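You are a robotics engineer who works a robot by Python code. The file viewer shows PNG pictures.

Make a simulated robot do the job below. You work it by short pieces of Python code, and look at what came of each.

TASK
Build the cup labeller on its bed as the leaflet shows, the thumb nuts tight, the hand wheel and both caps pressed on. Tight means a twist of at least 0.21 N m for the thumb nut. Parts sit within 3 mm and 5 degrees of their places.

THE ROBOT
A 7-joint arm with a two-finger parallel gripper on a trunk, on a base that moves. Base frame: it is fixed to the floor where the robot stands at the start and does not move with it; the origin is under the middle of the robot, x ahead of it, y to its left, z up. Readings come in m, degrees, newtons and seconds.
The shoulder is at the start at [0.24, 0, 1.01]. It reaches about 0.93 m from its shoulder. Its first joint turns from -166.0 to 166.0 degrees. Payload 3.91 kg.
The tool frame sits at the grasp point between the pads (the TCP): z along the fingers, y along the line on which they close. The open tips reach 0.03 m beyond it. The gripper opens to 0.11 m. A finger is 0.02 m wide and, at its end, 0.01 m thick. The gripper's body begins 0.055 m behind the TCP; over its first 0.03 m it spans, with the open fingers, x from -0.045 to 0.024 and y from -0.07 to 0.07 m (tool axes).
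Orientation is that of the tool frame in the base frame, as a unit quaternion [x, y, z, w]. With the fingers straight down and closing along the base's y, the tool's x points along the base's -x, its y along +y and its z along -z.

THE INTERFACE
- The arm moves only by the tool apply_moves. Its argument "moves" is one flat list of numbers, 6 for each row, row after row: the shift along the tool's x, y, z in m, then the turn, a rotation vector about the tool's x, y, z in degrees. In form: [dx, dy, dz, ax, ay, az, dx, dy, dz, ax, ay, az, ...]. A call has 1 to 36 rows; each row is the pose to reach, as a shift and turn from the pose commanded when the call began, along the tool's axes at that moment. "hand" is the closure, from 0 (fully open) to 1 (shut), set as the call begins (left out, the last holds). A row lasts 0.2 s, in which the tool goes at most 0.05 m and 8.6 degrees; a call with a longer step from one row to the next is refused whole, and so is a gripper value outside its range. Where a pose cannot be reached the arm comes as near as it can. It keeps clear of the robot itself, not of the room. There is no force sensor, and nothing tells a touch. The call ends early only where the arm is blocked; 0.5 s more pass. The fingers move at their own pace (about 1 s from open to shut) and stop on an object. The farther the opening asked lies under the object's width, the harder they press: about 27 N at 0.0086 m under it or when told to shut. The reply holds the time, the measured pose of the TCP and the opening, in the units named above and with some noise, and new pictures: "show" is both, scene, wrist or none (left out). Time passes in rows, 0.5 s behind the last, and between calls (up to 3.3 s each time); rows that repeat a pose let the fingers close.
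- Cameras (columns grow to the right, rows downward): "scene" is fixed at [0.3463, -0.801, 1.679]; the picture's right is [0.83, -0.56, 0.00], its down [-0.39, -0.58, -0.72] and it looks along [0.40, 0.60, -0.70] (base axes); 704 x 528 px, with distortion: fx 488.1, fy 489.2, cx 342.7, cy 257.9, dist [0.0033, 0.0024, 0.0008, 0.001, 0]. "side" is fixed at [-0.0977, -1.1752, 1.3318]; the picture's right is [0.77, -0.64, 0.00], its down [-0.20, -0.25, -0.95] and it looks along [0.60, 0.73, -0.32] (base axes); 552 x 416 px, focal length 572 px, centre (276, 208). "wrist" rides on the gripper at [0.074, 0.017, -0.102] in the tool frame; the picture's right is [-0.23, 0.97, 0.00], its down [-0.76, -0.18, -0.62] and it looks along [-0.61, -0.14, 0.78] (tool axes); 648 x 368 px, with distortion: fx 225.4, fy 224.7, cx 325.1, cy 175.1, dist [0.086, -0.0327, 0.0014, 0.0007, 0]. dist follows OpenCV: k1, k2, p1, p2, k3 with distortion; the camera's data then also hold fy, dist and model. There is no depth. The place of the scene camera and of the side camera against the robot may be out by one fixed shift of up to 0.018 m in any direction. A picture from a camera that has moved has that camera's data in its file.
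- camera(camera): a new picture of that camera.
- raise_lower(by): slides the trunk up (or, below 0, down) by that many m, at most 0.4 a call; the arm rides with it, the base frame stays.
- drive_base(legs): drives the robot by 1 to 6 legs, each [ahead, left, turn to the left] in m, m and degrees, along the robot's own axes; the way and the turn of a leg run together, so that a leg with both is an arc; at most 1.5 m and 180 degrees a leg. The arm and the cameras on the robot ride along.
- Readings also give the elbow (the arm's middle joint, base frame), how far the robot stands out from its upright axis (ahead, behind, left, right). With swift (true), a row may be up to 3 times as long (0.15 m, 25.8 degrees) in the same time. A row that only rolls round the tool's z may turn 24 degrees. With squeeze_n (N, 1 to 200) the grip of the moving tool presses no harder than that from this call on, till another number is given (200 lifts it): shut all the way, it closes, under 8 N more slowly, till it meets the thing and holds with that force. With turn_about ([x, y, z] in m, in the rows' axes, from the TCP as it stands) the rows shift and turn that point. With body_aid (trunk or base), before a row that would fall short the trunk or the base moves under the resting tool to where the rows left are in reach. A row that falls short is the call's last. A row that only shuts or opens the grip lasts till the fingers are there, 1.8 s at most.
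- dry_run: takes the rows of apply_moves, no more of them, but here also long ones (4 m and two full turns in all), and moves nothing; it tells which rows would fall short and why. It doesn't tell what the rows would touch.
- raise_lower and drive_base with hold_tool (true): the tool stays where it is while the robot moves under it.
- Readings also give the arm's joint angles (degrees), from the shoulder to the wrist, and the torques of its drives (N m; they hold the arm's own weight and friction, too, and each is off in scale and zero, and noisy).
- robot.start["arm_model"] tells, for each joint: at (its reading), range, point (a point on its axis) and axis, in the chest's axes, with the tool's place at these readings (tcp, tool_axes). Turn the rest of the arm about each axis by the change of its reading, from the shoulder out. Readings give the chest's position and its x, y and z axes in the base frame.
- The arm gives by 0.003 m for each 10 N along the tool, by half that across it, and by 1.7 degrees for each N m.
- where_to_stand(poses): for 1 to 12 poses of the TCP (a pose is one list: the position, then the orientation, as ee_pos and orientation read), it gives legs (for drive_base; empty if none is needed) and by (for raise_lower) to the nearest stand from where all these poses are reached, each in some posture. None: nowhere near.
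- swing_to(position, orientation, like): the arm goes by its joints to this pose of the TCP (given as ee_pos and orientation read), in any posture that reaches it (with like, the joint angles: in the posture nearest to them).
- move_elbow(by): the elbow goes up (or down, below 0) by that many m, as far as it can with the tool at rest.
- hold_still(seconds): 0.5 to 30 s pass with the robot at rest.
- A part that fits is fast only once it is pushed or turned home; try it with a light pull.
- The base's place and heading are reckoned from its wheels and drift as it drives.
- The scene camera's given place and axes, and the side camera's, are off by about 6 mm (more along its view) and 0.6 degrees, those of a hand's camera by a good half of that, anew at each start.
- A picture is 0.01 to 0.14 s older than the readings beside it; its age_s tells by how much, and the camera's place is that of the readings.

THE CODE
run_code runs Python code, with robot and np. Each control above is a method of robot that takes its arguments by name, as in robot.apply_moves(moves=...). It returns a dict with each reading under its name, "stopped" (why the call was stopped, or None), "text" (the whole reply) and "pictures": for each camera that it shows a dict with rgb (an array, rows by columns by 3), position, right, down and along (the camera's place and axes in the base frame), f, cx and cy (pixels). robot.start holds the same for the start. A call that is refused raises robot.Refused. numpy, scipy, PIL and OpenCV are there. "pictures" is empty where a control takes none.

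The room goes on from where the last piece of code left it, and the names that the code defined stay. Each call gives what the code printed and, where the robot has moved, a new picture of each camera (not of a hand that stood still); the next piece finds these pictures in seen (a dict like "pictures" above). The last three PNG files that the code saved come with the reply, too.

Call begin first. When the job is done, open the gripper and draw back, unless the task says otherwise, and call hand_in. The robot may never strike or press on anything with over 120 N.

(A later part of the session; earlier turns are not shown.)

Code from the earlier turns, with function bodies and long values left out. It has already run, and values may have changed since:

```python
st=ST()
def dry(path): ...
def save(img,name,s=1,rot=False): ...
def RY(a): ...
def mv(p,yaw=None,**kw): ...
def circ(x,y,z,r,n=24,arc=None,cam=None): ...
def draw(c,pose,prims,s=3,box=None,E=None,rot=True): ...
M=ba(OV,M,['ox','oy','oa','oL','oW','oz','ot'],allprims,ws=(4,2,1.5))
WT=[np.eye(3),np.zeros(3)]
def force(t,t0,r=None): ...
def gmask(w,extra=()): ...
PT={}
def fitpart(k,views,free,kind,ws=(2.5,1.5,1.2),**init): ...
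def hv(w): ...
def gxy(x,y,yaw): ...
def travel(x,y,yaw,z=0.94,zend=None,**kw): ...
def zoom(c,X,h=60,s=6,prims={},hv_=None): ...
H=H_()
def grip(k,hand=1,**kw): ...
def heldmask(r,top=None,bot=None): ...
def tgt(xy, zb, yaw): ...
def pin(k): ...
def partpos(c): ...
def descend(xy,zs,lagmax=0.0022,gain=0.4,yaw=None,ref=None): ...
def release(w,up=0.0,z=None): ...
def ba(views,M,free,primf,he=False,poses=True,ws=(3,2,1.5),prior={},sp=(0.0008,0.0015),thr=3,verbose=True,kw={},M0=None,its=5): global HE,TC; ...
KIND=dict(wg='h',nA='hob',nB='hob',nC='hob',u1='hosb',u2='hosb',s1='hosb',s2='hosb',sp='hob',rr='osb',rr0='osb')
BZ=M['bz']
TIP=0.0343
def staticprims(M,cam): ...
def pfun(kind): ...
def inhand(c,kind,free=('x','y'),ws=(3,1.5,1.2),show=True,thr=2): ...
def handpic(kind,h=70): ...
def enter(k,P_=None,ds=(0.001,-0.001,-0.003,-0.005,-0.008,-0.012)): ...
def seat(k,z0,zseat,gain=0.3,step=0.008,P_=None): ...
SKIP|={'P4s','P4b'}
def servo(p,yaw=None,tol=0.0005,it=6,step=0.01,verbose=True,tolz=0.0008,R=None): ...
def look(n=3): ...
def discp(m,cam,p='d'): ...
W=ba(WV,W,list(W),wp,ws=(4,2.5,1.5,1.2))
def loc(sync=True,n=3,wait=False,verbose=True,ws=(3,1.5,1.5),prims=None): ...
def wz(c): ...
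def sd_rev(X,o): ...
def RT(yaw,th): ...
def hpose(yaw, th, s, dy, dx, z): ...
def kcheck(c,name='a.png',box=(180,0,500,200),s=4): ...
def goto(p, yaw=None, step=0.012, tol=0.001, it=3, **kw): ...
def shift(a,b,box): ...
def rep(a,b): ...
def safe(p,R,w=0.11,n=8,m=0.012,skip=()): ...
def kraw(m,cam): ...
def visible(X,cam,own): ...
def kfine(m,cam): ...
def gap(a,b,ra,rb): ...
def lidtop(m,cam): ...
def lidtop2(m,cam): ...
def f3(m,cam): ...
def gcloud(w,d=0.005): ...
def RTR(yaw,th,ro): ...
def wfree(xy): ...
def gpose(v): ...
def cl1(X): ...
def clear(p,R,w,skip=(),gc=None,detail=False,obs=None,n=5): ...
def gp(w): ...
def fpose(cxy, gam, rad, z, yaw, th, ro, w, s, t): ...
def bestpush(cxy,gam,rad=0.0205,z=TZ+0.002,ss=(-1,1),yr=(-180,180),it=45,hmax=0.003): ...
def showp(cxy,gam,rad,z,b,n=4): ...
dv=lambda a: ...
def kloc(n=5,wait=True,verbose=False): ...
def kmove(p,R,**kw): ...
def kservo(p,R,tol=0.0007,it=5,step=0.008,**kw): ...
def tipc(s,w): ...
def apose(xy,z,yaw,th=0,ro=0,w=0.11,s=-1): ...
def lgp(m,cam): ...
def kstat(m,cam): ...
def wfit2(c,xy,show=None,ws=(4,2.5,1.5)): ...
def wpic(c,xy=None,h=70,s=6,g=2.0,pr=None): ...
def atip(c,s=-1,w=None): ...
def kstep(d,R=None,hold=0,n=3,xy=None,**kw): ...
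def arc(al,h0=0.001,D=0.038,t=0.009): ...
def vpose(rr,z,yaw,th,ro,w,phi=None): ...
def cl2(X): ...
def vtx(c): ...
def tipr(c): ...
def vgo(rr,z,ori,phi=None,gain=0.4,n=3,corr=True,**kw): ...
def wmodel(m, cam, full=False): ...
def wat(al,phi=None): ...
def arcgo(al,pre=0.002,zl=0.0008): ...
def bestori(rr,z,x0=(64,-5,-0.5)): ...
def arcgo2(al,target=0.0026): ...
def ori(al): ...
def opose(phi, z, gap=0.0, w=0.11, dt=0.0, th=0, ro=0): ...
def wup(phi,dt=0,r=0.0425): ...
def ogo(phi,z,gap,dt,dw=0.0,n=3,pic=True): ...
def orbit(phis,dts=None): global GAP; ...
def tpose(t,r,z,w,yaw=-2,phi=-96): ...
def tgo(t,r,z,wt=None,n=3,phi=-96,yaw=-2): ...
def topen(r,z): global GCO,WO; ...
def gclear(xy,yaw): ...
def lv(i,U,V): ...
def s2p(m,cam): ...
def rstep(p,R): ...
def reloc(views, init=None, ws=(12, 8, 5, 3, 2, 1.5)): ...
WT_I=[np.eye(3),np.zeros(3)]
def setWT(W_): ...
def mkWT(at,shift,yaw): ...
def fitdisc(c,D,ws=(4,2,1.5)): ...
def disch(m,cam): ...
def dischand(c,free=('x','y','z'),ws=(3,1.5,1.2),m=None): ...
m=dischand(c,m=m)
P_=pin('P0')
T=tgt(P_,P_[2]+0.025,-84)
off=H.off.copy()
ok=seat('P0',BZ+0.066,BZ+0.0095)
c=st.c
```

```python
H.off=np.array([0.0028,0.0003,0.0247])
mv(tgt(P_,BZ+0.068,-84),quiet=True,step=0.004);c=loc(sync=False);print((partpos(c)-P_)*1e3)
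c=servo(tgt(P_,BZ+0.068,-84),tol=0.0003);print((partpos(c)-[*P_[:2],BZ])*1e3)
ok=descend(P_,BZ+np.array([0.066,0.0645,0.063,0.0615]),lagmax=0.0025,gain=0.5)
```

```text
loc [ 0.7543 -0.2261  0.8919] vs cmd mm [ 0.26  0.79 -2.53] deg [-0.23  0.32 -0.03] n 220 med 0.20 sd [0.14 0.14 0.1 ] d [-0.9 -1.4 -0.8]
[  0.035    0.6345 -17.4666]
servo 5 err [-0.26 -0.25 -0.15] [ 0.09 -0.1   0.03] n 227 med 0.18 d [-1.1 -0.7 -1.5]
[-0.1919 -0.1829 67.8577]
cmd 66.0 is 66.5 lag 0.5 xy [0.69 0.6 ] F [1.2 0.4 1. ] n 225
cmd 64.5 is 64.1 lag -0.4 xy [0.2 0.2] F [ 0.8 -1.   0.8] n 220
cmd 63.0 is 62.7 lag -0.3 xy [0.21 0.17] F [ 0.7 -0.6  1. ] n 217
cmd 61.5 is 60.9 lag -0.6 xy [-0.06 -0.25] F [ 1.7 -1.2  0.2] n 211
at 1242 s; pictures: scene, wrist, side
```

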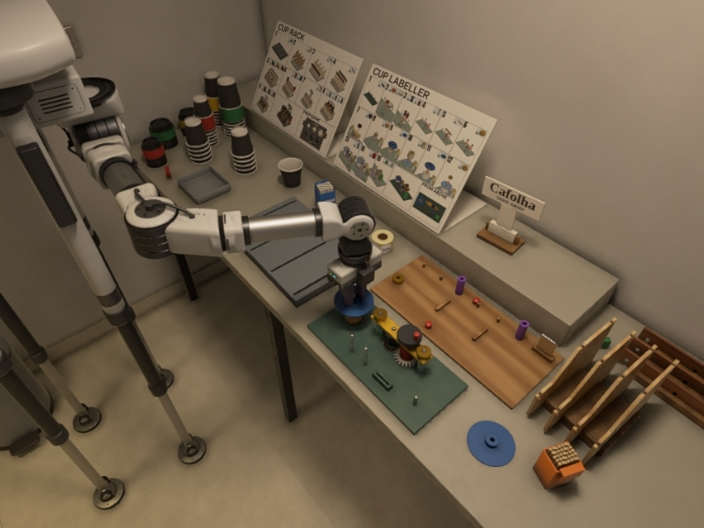

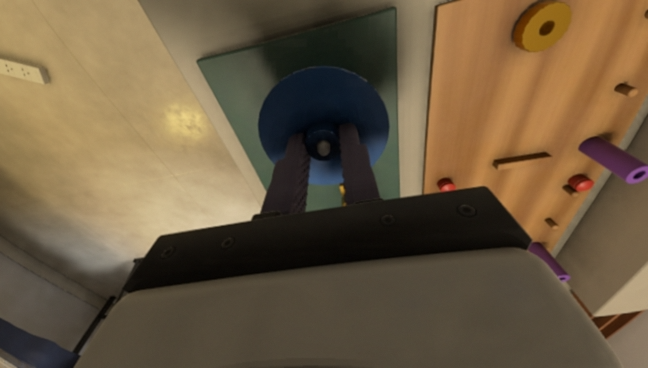

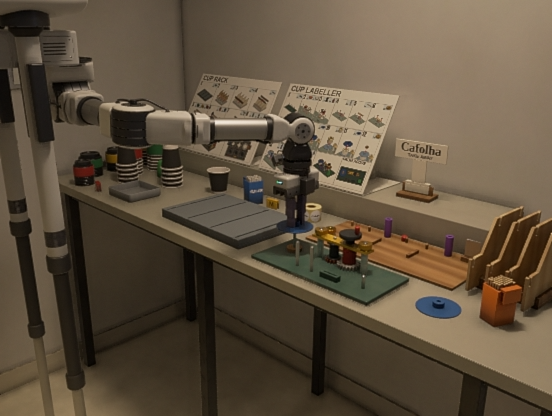

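```python
ok=seat('P0',BZ+0.056,BZ+0.0095,step=0.005);print(ok)
c=st.c;save(zoom(c,partpos(c)+[0,0,0.01],90,5,{},75),'a.png')
```

```text
cmd 56.0 is 57.0 lag 1.0 xy [ 0.07 -0.25] F [1.3 1.9 0.8] n 203
cmd 51.0 is 52.1 lag 1.1 xy [0.12 0.03] F [0.2 0.6 0.5] n 185
cmd 46.0 is 47.8 lag 1.8 xy [ 0.1  -0.01] F [0.4 3.  1.2] n 171
cmd 41.0 is 42.1 lag 1.1 xy [ 0.11 -0.11] F [-0.7  1.1  0.8] n 169
cmd 36.0 is 36.6 lag 0.6 xy [ 0.1  -0.03] F [-1.1  0.6  0.5] n 162
cmd 31.0 is 32.3 lag 1.3 xy [-0.13  0.46] F [-0.7  0.2  0.5] n 160
cmd 26.0 is 27.1 lag 1.1 xy [-0.05  0.13] F [1.1 0.1 0.6] n 155
cmd 21.0 is 22.7 lag 1.7 xy [-0.14  0.45] F [ 0.5 -0.2  0.5] n 155
cmd 16.0 is 17.7 lag 1.7 xy [-0.19  0.37] F [0.8 1.4 1.1] n 150
cmd 12.5 is 13.8 lag 1.3 xy [ 0.22 -0.22] F [2.7 1.3 2.1] n 149
cmd 10.5 is 12.4 lag 1.9 xy [0.29 0.08] F [-0.1  4.   1.9] n 150
cmd 9.2 is 10.7 lag 1.5 xy [ 0.13 -0.32] F [1.5 2.3 1.2] n 147
True
at 1250 s; pictures: scene, wrist, side, a.png
```

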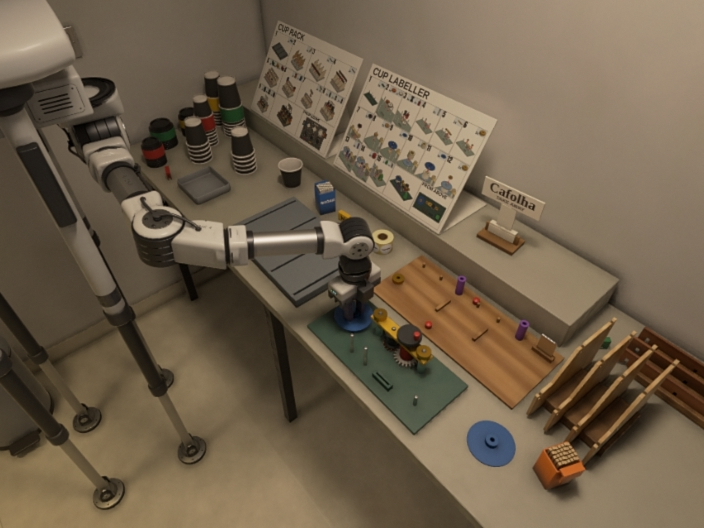

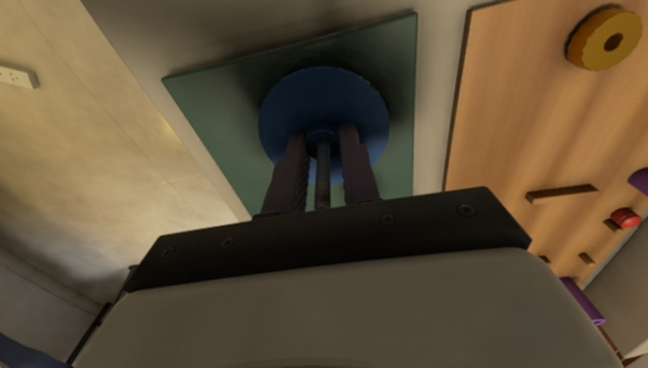

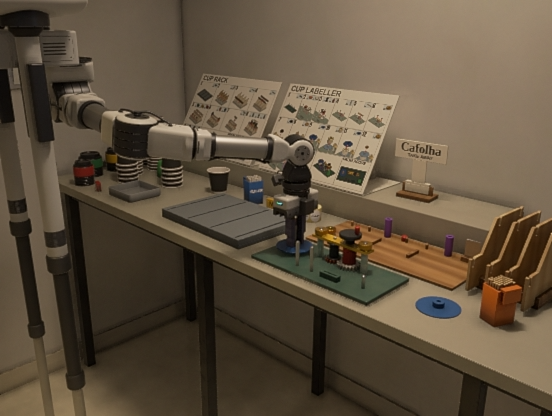

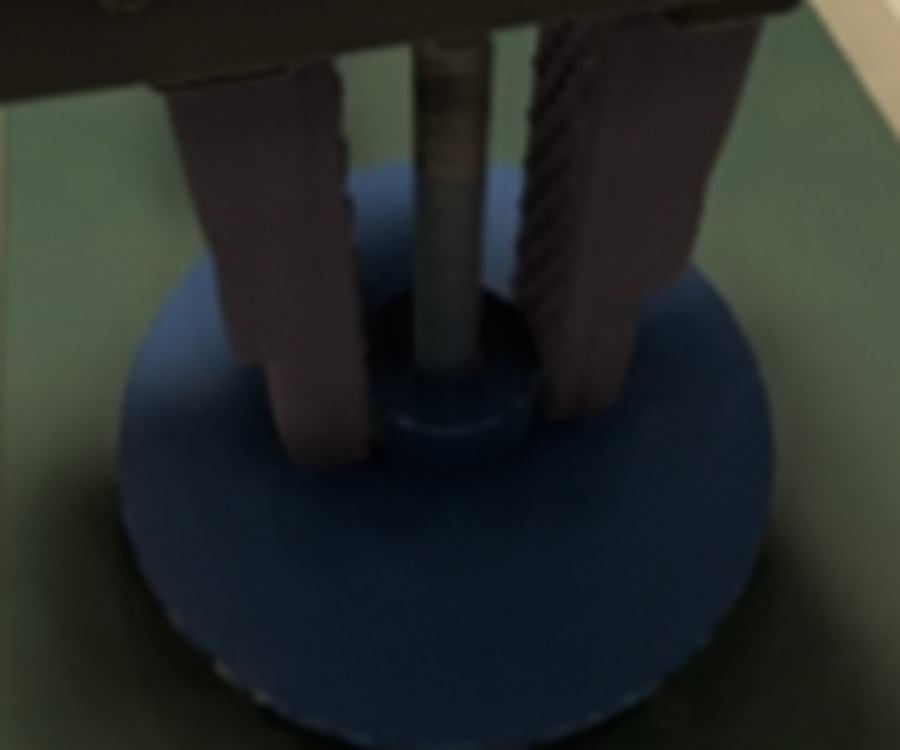

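```python
ok=descend(P_,BZ+np.array([0.008,0.007,0.006,0.005]),lagmax=0.003,gain=0.2)
release(0.045,z=0.95)
c=loc();Db=dict(W,dx=P_[0],dy=P_[1],dz=BZ+0.0245);Db=ba([c],Db,['dx','dy','dz'],discp,poses=False,ws=(3,2,1.5));print((Db['dz']-BZ)*1e3)
save(zoom(c,[*P_[:2],BZ+0.02],70,6,discp(Db,c['pose'][0]),55),'a.png')
```

```text
cmd 8.0 is 10.5 lag 2.5 xy [ 0.13 -0.32] F [-2.3  2.3  0.9] n 146
cmd 7.0 is 9.4 lag 2.4 xy [ 0.25 -0.28] F [-0.2 -2.4  1. ] n 143
cmd 6.0 is 9.3 lag 3.3 xy [ 0.25 -0.31] F [-3.8  1.1  3.8] n 141
BLOCKED
t 1254.4 p [ 0.7532 -0.2285  0.9511] err mm [-0.8 -1.6  1.1] deg [-0.1 -0.3 -0.1] w 0.0449 q [95.1, 93.3, -89.5, 74.5, -87.1, 91.0, -117.3] 
loc [ 0.7524 -0.228   0.9499] vs cmd mm [-1.62 -1.02 -0.14] deg [-0.19 -0.37 -0.06] n 210 med 0.19 sd [0.17 0.25 0.15] d [ 0.3 -0.8 -1.2]
n 80 med px 0.26 dx=0.7538(0.07) dy=-0.2235(0.10) dz=0.8115(0.30)
24.787457885178
at 1254 s; pictures: scene, wrist, side, a.png
```

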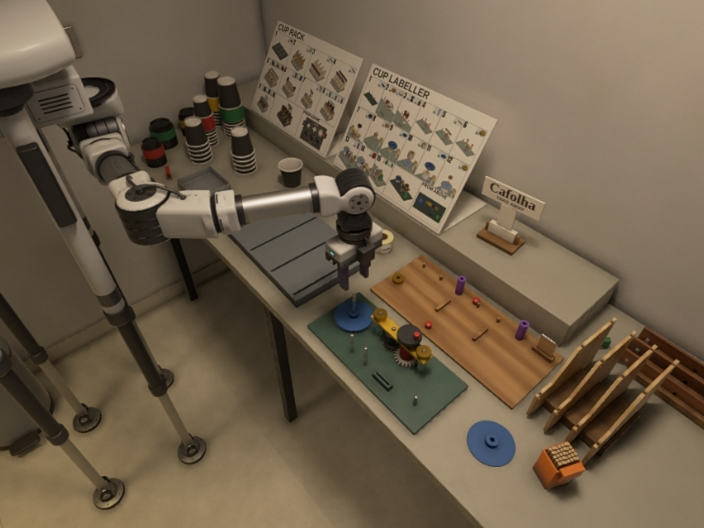

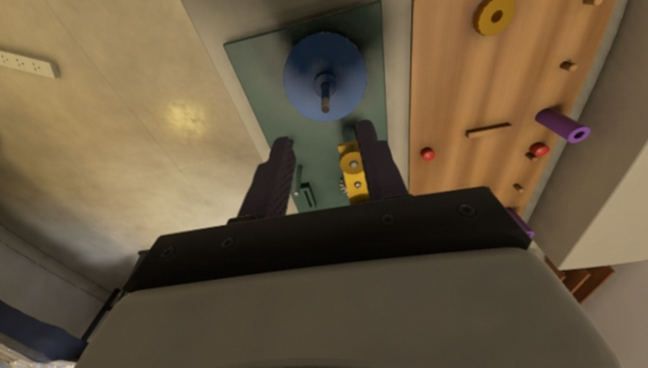

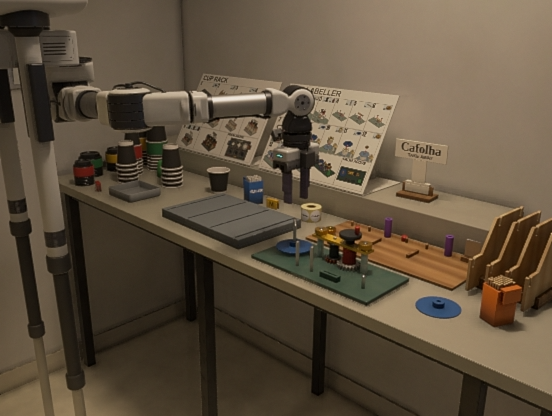

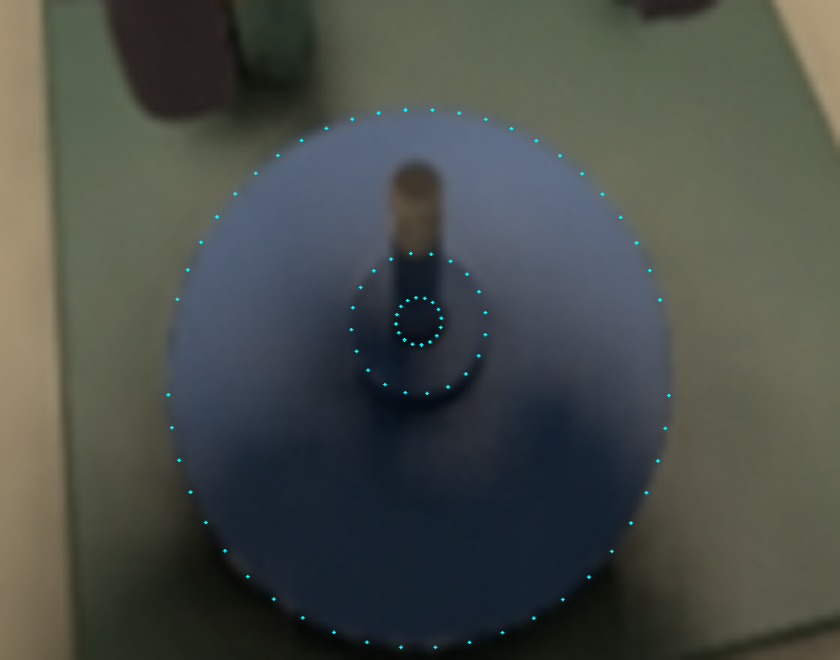

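```python
SKIP.add('P0s')
dry([([0.93,-0.08,0.95],RY(-60)),([0.957,-0.066,0.90],RY(-35)),([0.957,-0.066,0.82],RY(-35))])
travel(0.955,-0.075,-84,z=0.95,zend=0.92,hand=hv(0.085));st.mask=gmask(st.r['width']);v1=loc()
mv([0.955,-0.066,0.90],-35);v2=loc()
PT['ro']=dict(x=0.957,y=-0.066,z=0.818,r=0.0275,rh=0.0125,H=0.042)
save(np.hstack([zoom(v,[0.957,-0.066,0.80],70,5,pfun('hosb')(PT['ro'],v['pose'][0]),65) for v in (v1,v2)]),'a.png')
```

```text
every row is in reach
t 1257.2 p [ 0.9559 -0.074   0.9191] err mm [ 0.9  1.  -0.9] deg [ 0.2  0.3 -0.3] w 0.0849 q [67.3, 89.7, -90.7, 65.9, -89.9, 89.5, -98.1] 
loc [ 0.9552 -0.0737  0.9189] vs cmd mm [ 0.22  1.29 -1.07] deg [ 0.07  0.37 -0.33] n 90 med 0.23 sd [0.32 0.37 0.4 ] d [-0.4 -0.7 -0.3]
t 1259.0 p [ 0.9585 -0.0664  0.9005] err mm [ 3.5 -0.4  0.5] deg [-0.2 -0.2  0. ] w 0.0849 q [67.4, 88.6, -92.0, 67.3, -90.7, 87.5, -146.2] 
loc [ 0.9567 -0.0654  0.9014] vs cmd mm [1.67 0.56 1.38] deg [-0.2  -0.15 -0.24] n 114 med 0.12 sd [0.3  0.2  0.33] d [-0.8  0.6  0.1]
at 1259 s; pictures: scene, wrist, side, a.png
```

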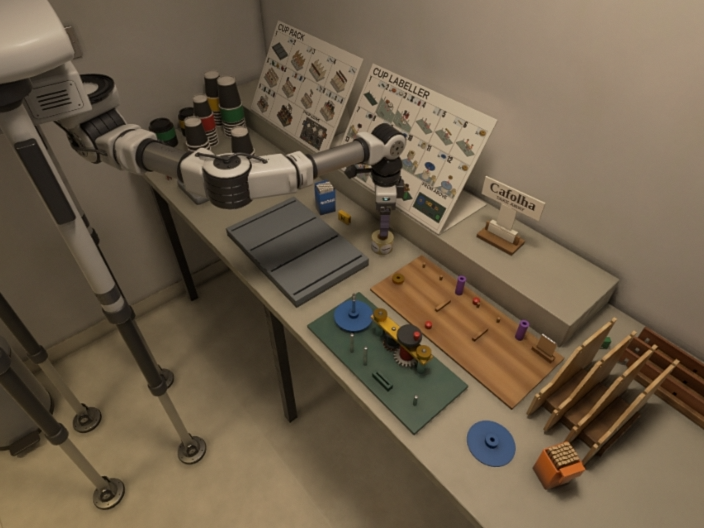

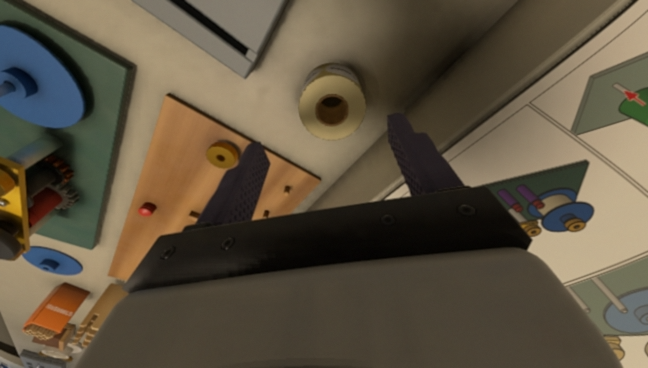

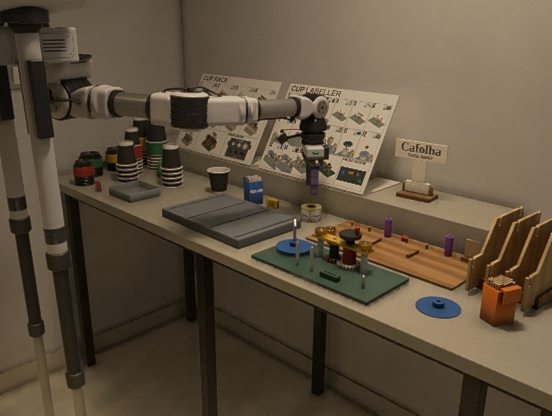

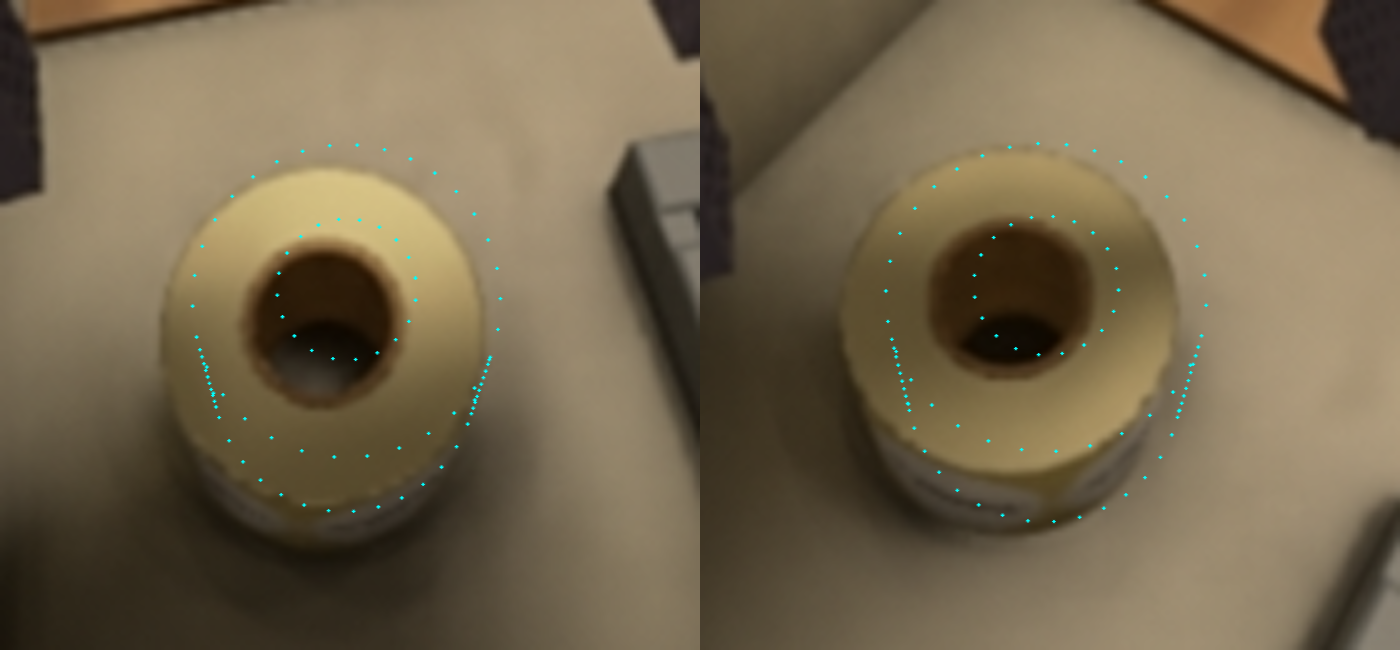

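```python
m=fitpart('ro',[v1,v2],['x','y','z','r','rh'],'ho',ws=(6,4,2,1.5,1.2),x=0.961,y=-0.060,z=0.816,r=0.0293,rh=0.0147)
m=fitpart('ro',[v1,v2],['H'],'b',ws=(3,2,1.5),H=m['z']-0.776);KIND['ro']='ho'
save(np.hstack([zoom(v,[0.961,-0.060,0.80],70,5,pfun('hob')(PT['ro'],v['pose'][0]),65) for v in (v1,v2)]),'a.png')
```

```text
ro n 103 med px 0.36 x=0.9614(0.08) y=-0.0620(0.13) z=0.8127(0.35) r=0.0290(0.07) rh=0.0146(0.06)
ro n 32 med px 0.62 H=0.0376(0.75)
at 1259 s; pictures: a.png
```

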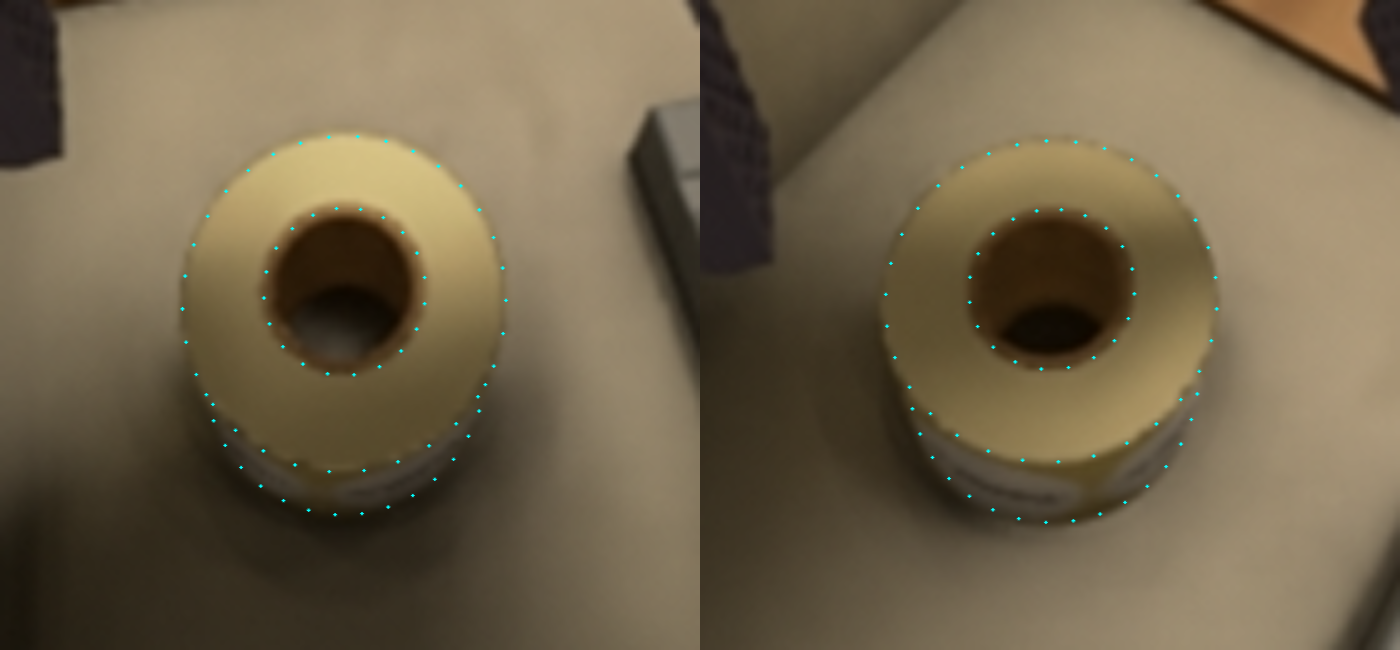

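```python
PT['ro'].update(z=0.814,H=0.038);m=fitpart('ro',[v1,v2],['x','y','r','rh'],'ho')
yaw=-35
c=goto([*gxy(m['x'],m['y'],yaw),m['z']+TIP+0.006]);c=loc();m=fitpart('ro',[c],['x','y'],'ho')
t0=np.array(st.r['joint torques'])
c=goto([*gxy(m['x'],m['y'],yaw),0.791+TIP],step=0.007);c=loc(sync=False);m=fitpart('ro',[c],['x','y'],'ho');print(c['tool'][0]-[*gxy(m['x'],m['y'],yaw),0.791+TIP],force(st.r['joint torques'],t0)[:3])
c=grip('ro');H.h=0.038;H.m=None;inhand(c,'hob',('x','y'))
mv(st.p+[0,0,0.045],step=0.01,quiet=True);c=loc();m=inhand(c,'hob',('x','y'));save(handpic('hob',70),'b.png');print(H.off)
```

```text
ro n 101 med px 0.33 x=0.9612(0.06) y=-0.0615(0.05) r=0.0289(0.05) rh=0.0145(0.06)
goto [ 0.9638 -0.0627  0.8543] err [ 1.5  0.1 -0. ]
loc [ 0.9622 -0.0629  0.8536] vs cmd mm [-0.13 -0.05 -0.73] deg [ 0.16 -0.05  0.49] n 113 med 0.17 sd [0.24 0.25 0.3 ] d [-1.7 -0.3 -0.7]
ro n 48 med px 0.35 x=0.9616(0.06) y=-0.0614(0.06)
goto [ 0.9636 -0.0635  0.8244] err [ 0.8 -0.8 -0.9]
loc [ 0.9628 -0.0627  0.8241] vs cmd mm [ 0.08  0.   -1.18] deg [ 0.14 -0.   -0.03] n 116 med 0.28 sd [0.21 0.29 0.27] d [-0.7  0.8 -0.2]
ro n 51 med px 0.25 x=0.9616(0.05) y=-0.0621(0.05)
[ 0.0001  0.0007 -0.0012] [-0.5306  0.1076  0.3079]
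grip w 0.0577 top dz in tool 0.0100 tool [ 0.9629 -0.0626  0.824 ]
n 57 med px 0.39 x=-0.0014(0.05) y=0.0000(0.06)
loc [ 0.9635 -0.0627  0.8721] vs cmd mm [ 0.74 -0.02  1.81] deg [ 0.2   0.08 -0.04] n 114 med 0.14 sd [0.25 0.22 0.3 ] d [-1.3 -0.1  0.5]
n 57 med px 0.43 x=-0.0015(0.05) y=-0.0002(0.06)
[ 0.0015 -0.0002  0.01  ]
at 1269 s; pictures: scene, wrist, side, b.png
```

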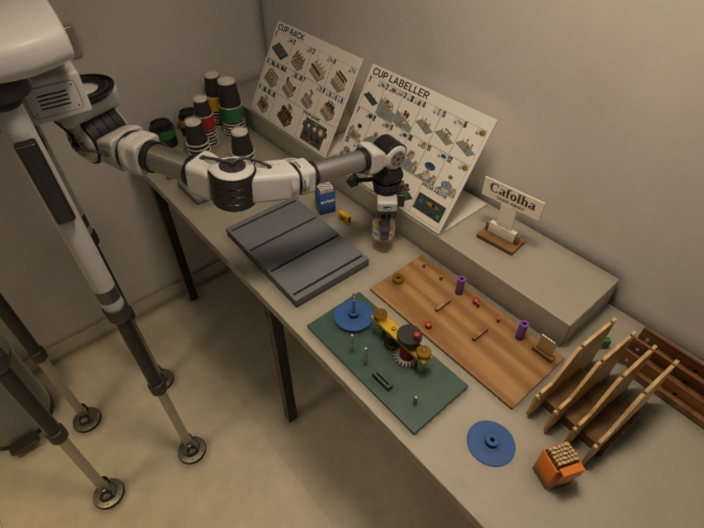

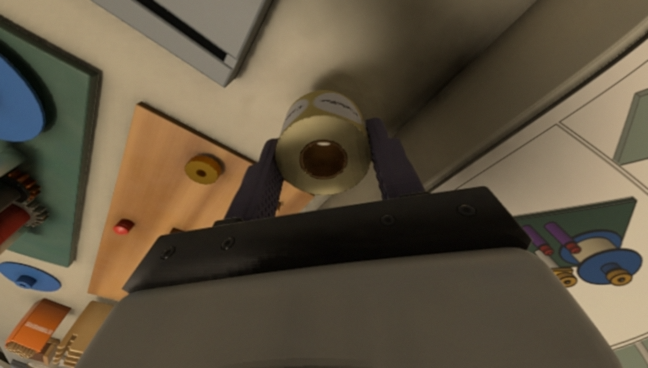

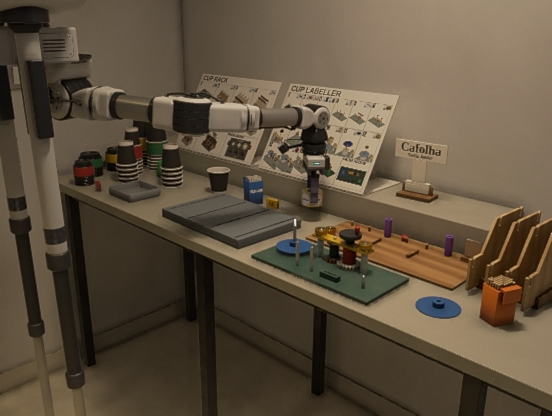

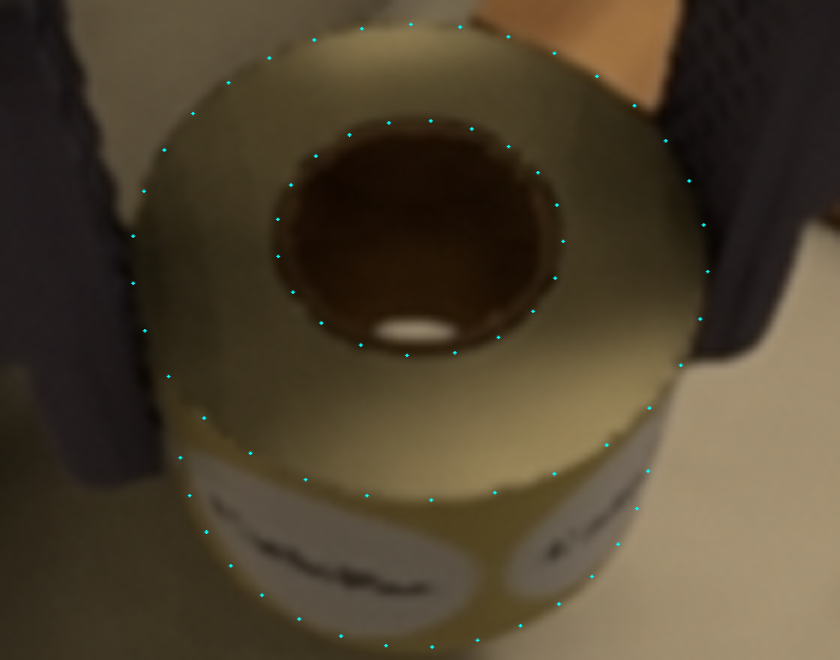

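```python
heldmask(0.030);T=tgt(P_,P_[2]+0.02,-84)
mv([st.p[0],st.p[1],0.96],quiet=True,step=0.02)
travel(T[0],T[1],-84,z=0.96,zend=T[2],step=0.03);c=loc(ws=(5,3,1.5,1.5))
c=servo(tgt(P_,P_[2]+0.003,-84),tol=0.001)
ok=descend(P_,BZ+np.array([0.078,0.068,0.058,0.048,0.038,0.030]),lagmax=0.004)
c=servo(tgt(P_,BZ+0.028,-84),tol=0.0004);print((partpos(c)-[*P_[:2],BZ])*1e3)
```

```text
t 1273.4 p [ 0.7521 -0.224   0.9346] err mm [-2.3  1.5 -3.1] deg [-0.3  0.2 -0.3] w 0.0577 q [94.9, 89.4, -89.4, 75.2, -91.1, 90.6, -116.4] 
loc [ 0.7537 -0.2252  0.9352] vs cmd mm [-0.64  0.41 -2.5 ] deg [-0.15  0.28 -0.12] n 202 med 0.18 sd [0.18 0.2  0.14] d [-0.6  0.1  0.2]
servo 1 err [-0.05 -0.83 -0.06] [ 0.26 -0.03 -0.11] n 218 med 0.19 d [-1.3 -0.8 -0.3]
cmd 78.0 is 79.0 lag 1.0 xy [0.94 0.76] F [ 0.6 -0.7 -0.5] n 204
cmd 68.0 is 68.7 lag 0.7 xy [-0.73  1.22] F [ 1.6 -1.1  0.2] n 212
cmd 58.0 is 58.0 lag -0.0 xy [-0.82 -0.45] F [ 0.9 -0.3  0.2] n 214
cmd 48.0 is 48.0 lag 0.0 xy [0.03 0.72] F [ 0.2 -1.2  0.1] n 199
cmd 38.0 is 38.2 lag 0.2 xy [0.91 0.44] F [ 1.  -1.8  0.1] n 167
cmd 30.0 is 30.3 lag 0.3 xy [ 0.66 -0.17] F [ 0.  -0.   0.1] n 145
servo 1 err [-0.23  0.11  0.04] [ 0.2   0.08 -0.15] n 152 med 0.20 d [-0.1  0.4 -1.3]
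[-0.2941  0.279  28.0446]
at 1281 s; pictures: scene, wrist, side
```

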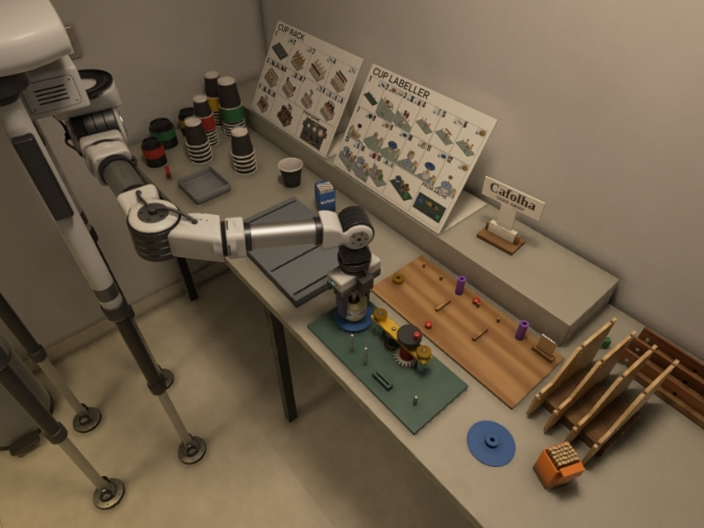

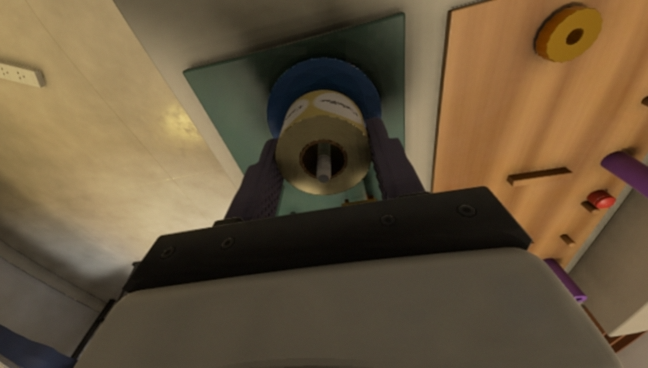

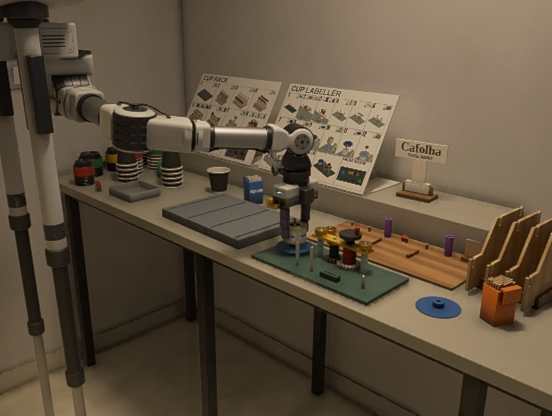

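```python
ok=descend(P_,BZ+np.array([0.0255,0.0235,0.0215,0.0195,0.017,0.0145,0.013,0.012,0.011,0.010,0.009]),lagmax=0.0028)
```

```text
cmd 25.5 is 24.4 lag -1.1 xy [-0.19  0.32] F [-0.1  0.2 -1. ] n 152
cmd 23.5 is 23.1 lag -0.4 xy [-0.79  0.71] F [-0.9  1.3 -0.3] n 152
cmd 21.5 is 21.8 lag 0.3 xy [-0.83  0.71] F [-0.6  0.8 -0.4] n 150
cmd 19.5 is 19.4 lag -0.1 xy [-0.51 -0.75] F [ 0.4 -0.7 -0.5] n 152
cmd 17.0 is 16.7 lag -0.3 xy [-0.05 -0.08] F [-1.1  1.4  0.2] n 148
cmd 14.5 is 14.1 lag -0.4 xy [-0.48 -0.82] F [-0.8  1.   0.1] n 150
cmd 13.0 is 13.6 lag 0.6 xy [-0.3  -0.75] F [-0.  -1.6  2.5] n 146
cmd 12.0 is 13.6 lag 1.6 xy [-0.15 -0.5 ] F [-2.4 -0.4  5.1] n 146
cmd 11.0 is 13.6 lag 2.6 xy [-0.02 -0.25] F [-1.9  1.8  7. ] n 147
cmd 10.0 is 13.6 lag 3.6 xy [-0.01 -0.24] F [-2.7  0.5  8.9] n 149
BLOCKED
at 1286 s; pictures: scene, wrist, side
```

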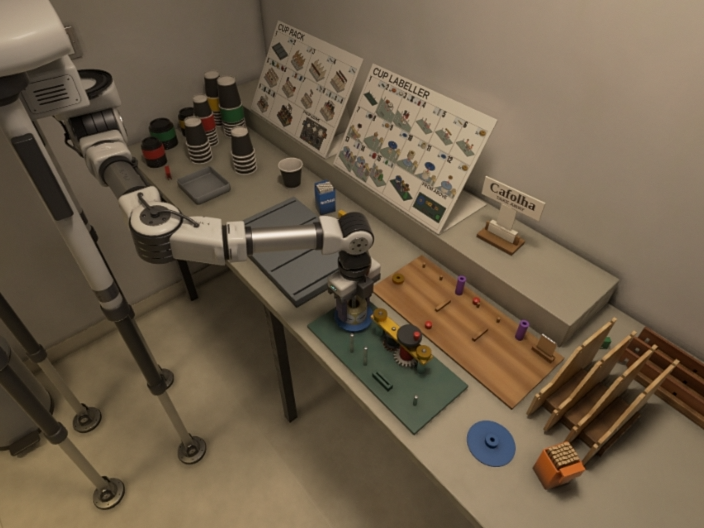

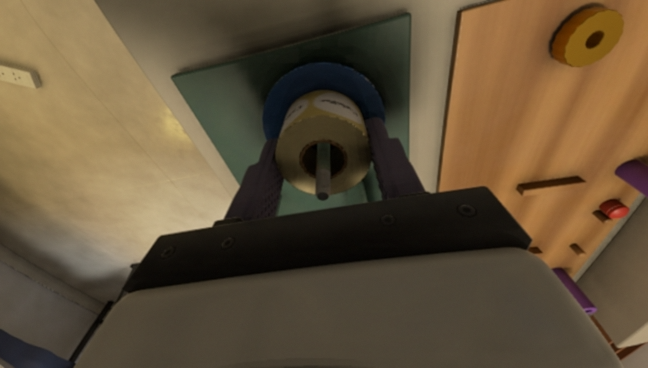

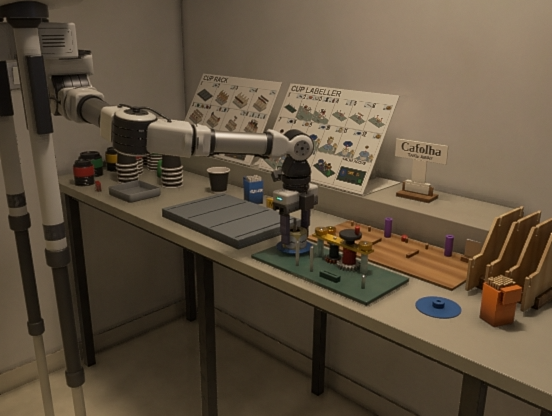

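```python
mv(st.p+[0,0,0.0025],quiet=True);release(0.075,z=0.96)
c=loc();PT['rob']=dict(PT['ro'],x=P_[0],y=P_[1],z=BZ+0.0505);m=fitpart('rob',[c],['x','y','z'],'ho');print((m['z']-BZ)*1e3,(m['x']-P_[0])*1e3,(m['y']-P_[1])*1e3)
for yw in range(-180,180,15):
    p=np.r_[gxy(0.8663,0.6163,yw),0.805+TIP]
    print(yw,clear(p,RY(yw),0.066,skip=('co',),detail=True,n=3))
```

```text
t 1290.2 p [ 0.7554 -0.2223  0.9595] err mm [ 1.   3.2 -0.5] deg [-0.1 -0.1 -0.3] w 0.0752 q [95.0, 91.6, -88.6, 75.4, -88.7, 91.6, -116.2] 
loc [ 0.7547 -0.2221  0.9585] vs cmd mm [ 0.38  3.51 -1.53] deg [ 0.09 -0.2  -0.13] n 230 med 0.16 sd [0.19 0.25 0.15] d [-0.3 -1.2  0. ]
rob n 49 med px 0.21 x=0.7539(0.09) y=-0.2239(0.23) z=0.8380(0.53)
51.214292042004786 -0.11576301098259467 0.2259477813552624
-180 body/Gs 8.9 f-1/Gs 18.8 body/Rs 31.6
-165 body/Gs 9.3 f-1/Gs 22.9 body/Rs 28.0
-150 body/Gs 17.8 f-1/Gs 31.7 body/Rs 32.2
-135 cam/Gs 15.7 body/Gs 31.1 body/Rs 33.0
-120 cam/Gs -10.0 body/Rs 29.3 wrist/Gs 39.1
-105 cam/Gs -27.5 body/Rs 32.7 wrist/Gs 39.0
-90 cam/Gs -31.6 wrist/Gs 39.2 body/Gs 41.6
-75 cam/Gs -20.8 cam/Rs 22.4 body/Gs 30.7
-60 cam/Rs -0.4 cam/Gs 1.4 body/Gs 17.8
-45 cam/Rs -5.6 body/Gs 9.8 cam/Gs 19.6
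-30 cam/Rs -12.7 body/Gs 9.8 f1/Gs 19.5
-15 cam/Rs 6.1 body/Gs 13.1 f1/Gs 20.6
0 body/Gs 9.4 cam/S2 19.1 f1/Gs 19.5
15 body/Gs 7.9 cam/S2 16.1 f1/Gs 23.4
30 body/Gs 15.0 cam/S2 23.1 motor/Gs 27.2
45 motor/Gs 20.2 body/Gs 27.8 body/Rs 33.8
60 motor/Gs 18.7 cam/S1 23.9 body/Rs 29.0
75 motor/Gs 21.0 cam/S1 21.3 body/Rs 30.8
90 motor/Gs 18.5 cam/S1 20.3 wrist/Gs 36.5
105 motor/Gs 19.8 cam/S1 22.3 body/Gs 27.4
120 body/Gs 14.4 motor/Gs 26.7 f-1/Gs 31.4
135 body/Gs 7.2 f-1/Gs 22.7 motor/Gs 37.3
150 body/Gs 8.7 f-1/Gs 18.7 wrist/Gs 37.5
165 body/Gs 12.3 f-1/Gs 19.8 wrist/Gs 37.8
at 1290 s; pictures: scene, wrist, side
```

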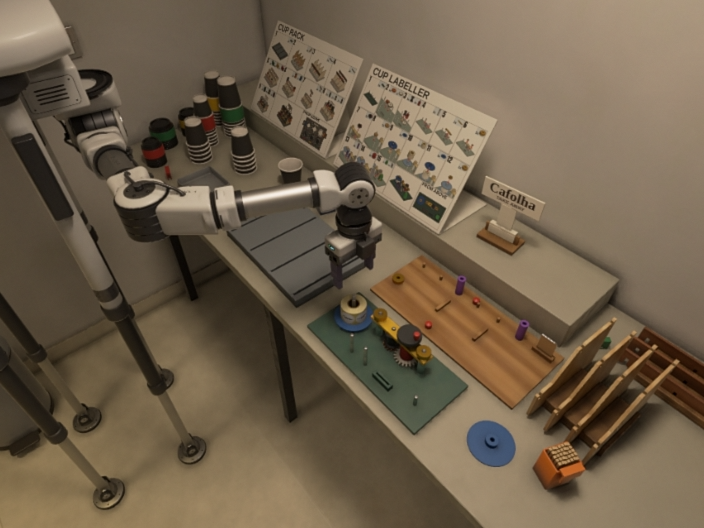

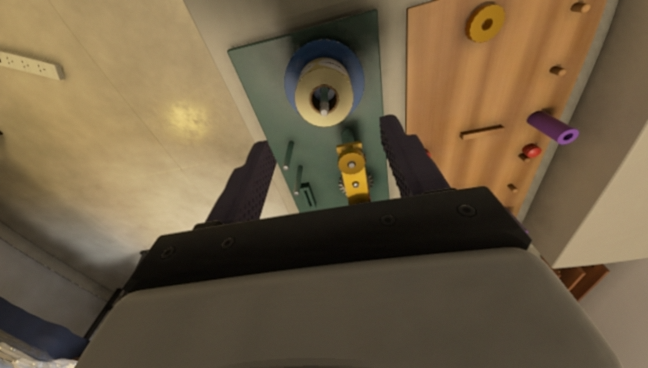

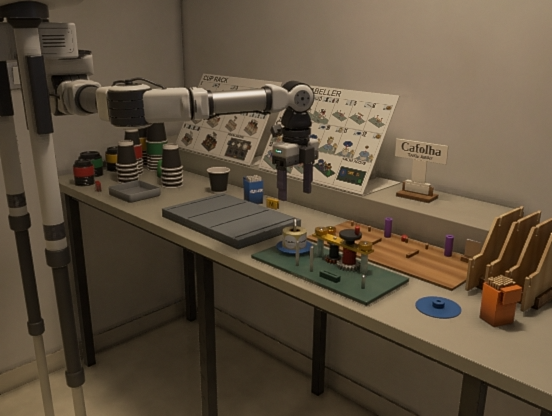

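```python
WT_B=[WT[0].copy(),WT[1].copy()];setWT(WT_I)
el=np.array([l[2]['elbow'] for l in st.log if 'elbow' in l[2]]) if 'elbow' in st.r else None
print([k for k in st.r])
yaw=48;xy=gxy(0.8663,0.6163,yaw)
dry([([st.p[0],st.p[1],1.04],st.R),([0.82,0.2,1.04],RY(-20)),([*xy,1.04],RY(yaw)),([*xy,0.84],RY(yaw))])
mv([st.p[0],st.p[1],1.04],quiet=True);mv([0.82,0.2,1.04],-20,hand=hv(0.068));print(st.r['elbow'] if 'elbow' in st.r else st.r['text'])
mv([0.85,0.45,1.04],20);print(st.r.get('elbow'))
```

```text
['stopped', 'text', 't', 'ee_pos', 'orientation', 'width', 'joint angles', 'joint torques', 'elbow', "joints allow a turn about the tool's z of", 'trunk travel left (down, up)', 'robot x, y, heading', 'stands out', 'chest position', 'chest axes', 'pictures']
every row is in reach
t 1294.5 p [0.8171 0.1958 1.0404] err mm [-2.9 -4.2  0.4] deg [-0.2  0.   0.3] w 0.0683 q [75.0, 99.3, -77.6, 121.4, -75.7, 95.7, -112.8] 
[0.5489, -0.0424, 1.2025]
t 1296.7 p [0.8499 0.449  1.042 ] err mm [-0.1 -1.   2. ] deg [0.  0.5 0.1] w 0.0683 q [35.8, 101.0, -80.8, 111.2, -76.0, 94.5, -124.0] 
[0.7317, 0.1098, 1.2135]
at 1297 s; pictures: scene, wrist, side
```

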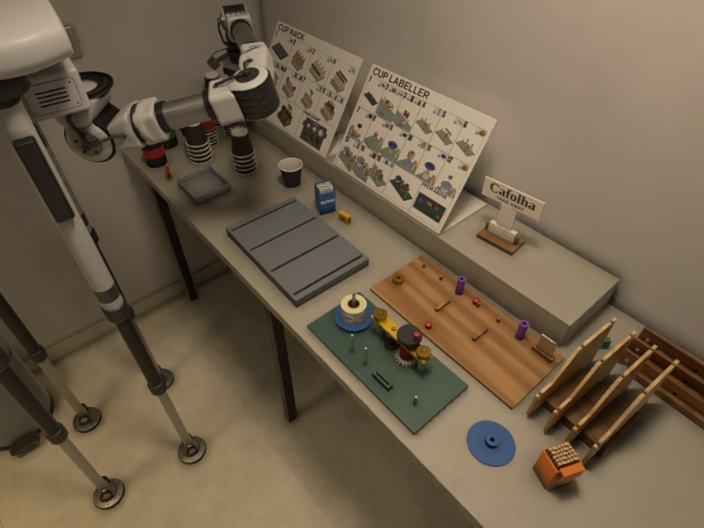

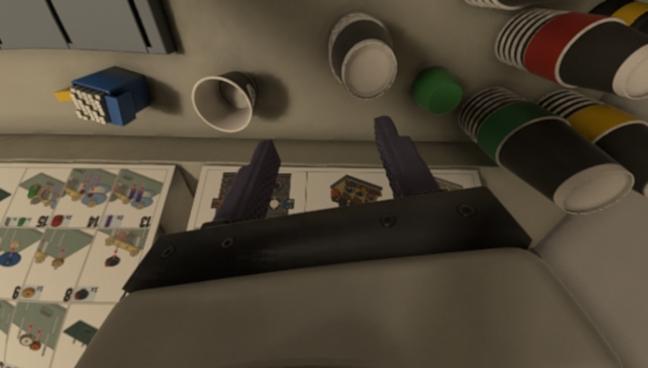

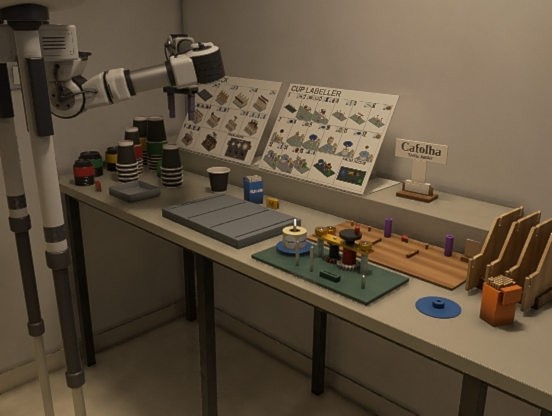

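```python
st.mask=gmask(st.r['width']);v0=look()
mv([*xy,1.04],yaw);v1=look()
print(safe([*xy,0.95],RY(yaw),0.068));mv([*xy,0.95],step=0.02);v2=look()
print(safe([*xy,0.895],RY(yaw),0.068));mv([*xy,0.895],step=0.015);v3=look();print(st.r['elbow'])
def conep(m,cam):
    x,y,z=m['x'],m['y'],m['z'];Hh=m['H'];tx,ty=m.get('tx',0),m.get('ty',0)
    o={'t':circ(x,y,z,m['r'],28),'b':circ(x+tx,y+ty,z-Hh,m['rb'],20,arc=(-85,85),cam=cam)}
    return o
CO=dict(x=0.8663,y=0.6163,z=0.831,r=0.0217,rb=0.028,H=0.055)
CO=ba([v0,v1,v2,v3],CO,['x','y','z','r','rb','H'],conep,poses=False,ws=(4,3,2,1.5))
save(np.hstack([zoom(v,[CO['x'],CO['y'],0.81],50,4,conep(CO,v['pose'][0]),50) for v in (v0,v1,v2,v3)]),'a.png')
```

```text
t 1298.6 p [0.8672 0.6137 1.0409] err mm [-0.5 -3.6  0.9] deg [-0.3  0.2  0.1] w 0.0683 q [9.2, 100.5, -84.5, 90.7, -79.2, 95.7, -146.2] 
0.04225331850081889
t 1300.4 p [0.8679 0.615  0.95  ] err mm [ 0.2 -2.3  0. ] deg [-0.3  0.2 -0.1] w 0.0683 q [9.6, 94.1, -91.2, 93.3, -85.8, 88.9, -145.0] 
0.026914578687328702
t 1302.2 p [0.8675 0.6149 0.8962] err mm [-0.2 -2.4  1.2] deg [-0.2  0.1 -0.1] w 0.0683 q [9.4, 90.3, -95.5, 93.0, -89.9, 84.8, -145.0] 
[0.7883, 0.2619, 1.1353]
n 118 med px 0.35 x=0.8676(0.15) y=0.6166(0.15) z=0.8286(0.49) r=0.0222(0.10) rb=0.0312(0.14) H=0.0519(0.62)
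at 1303 s; pictures: scene, wrist, side, a.png
```

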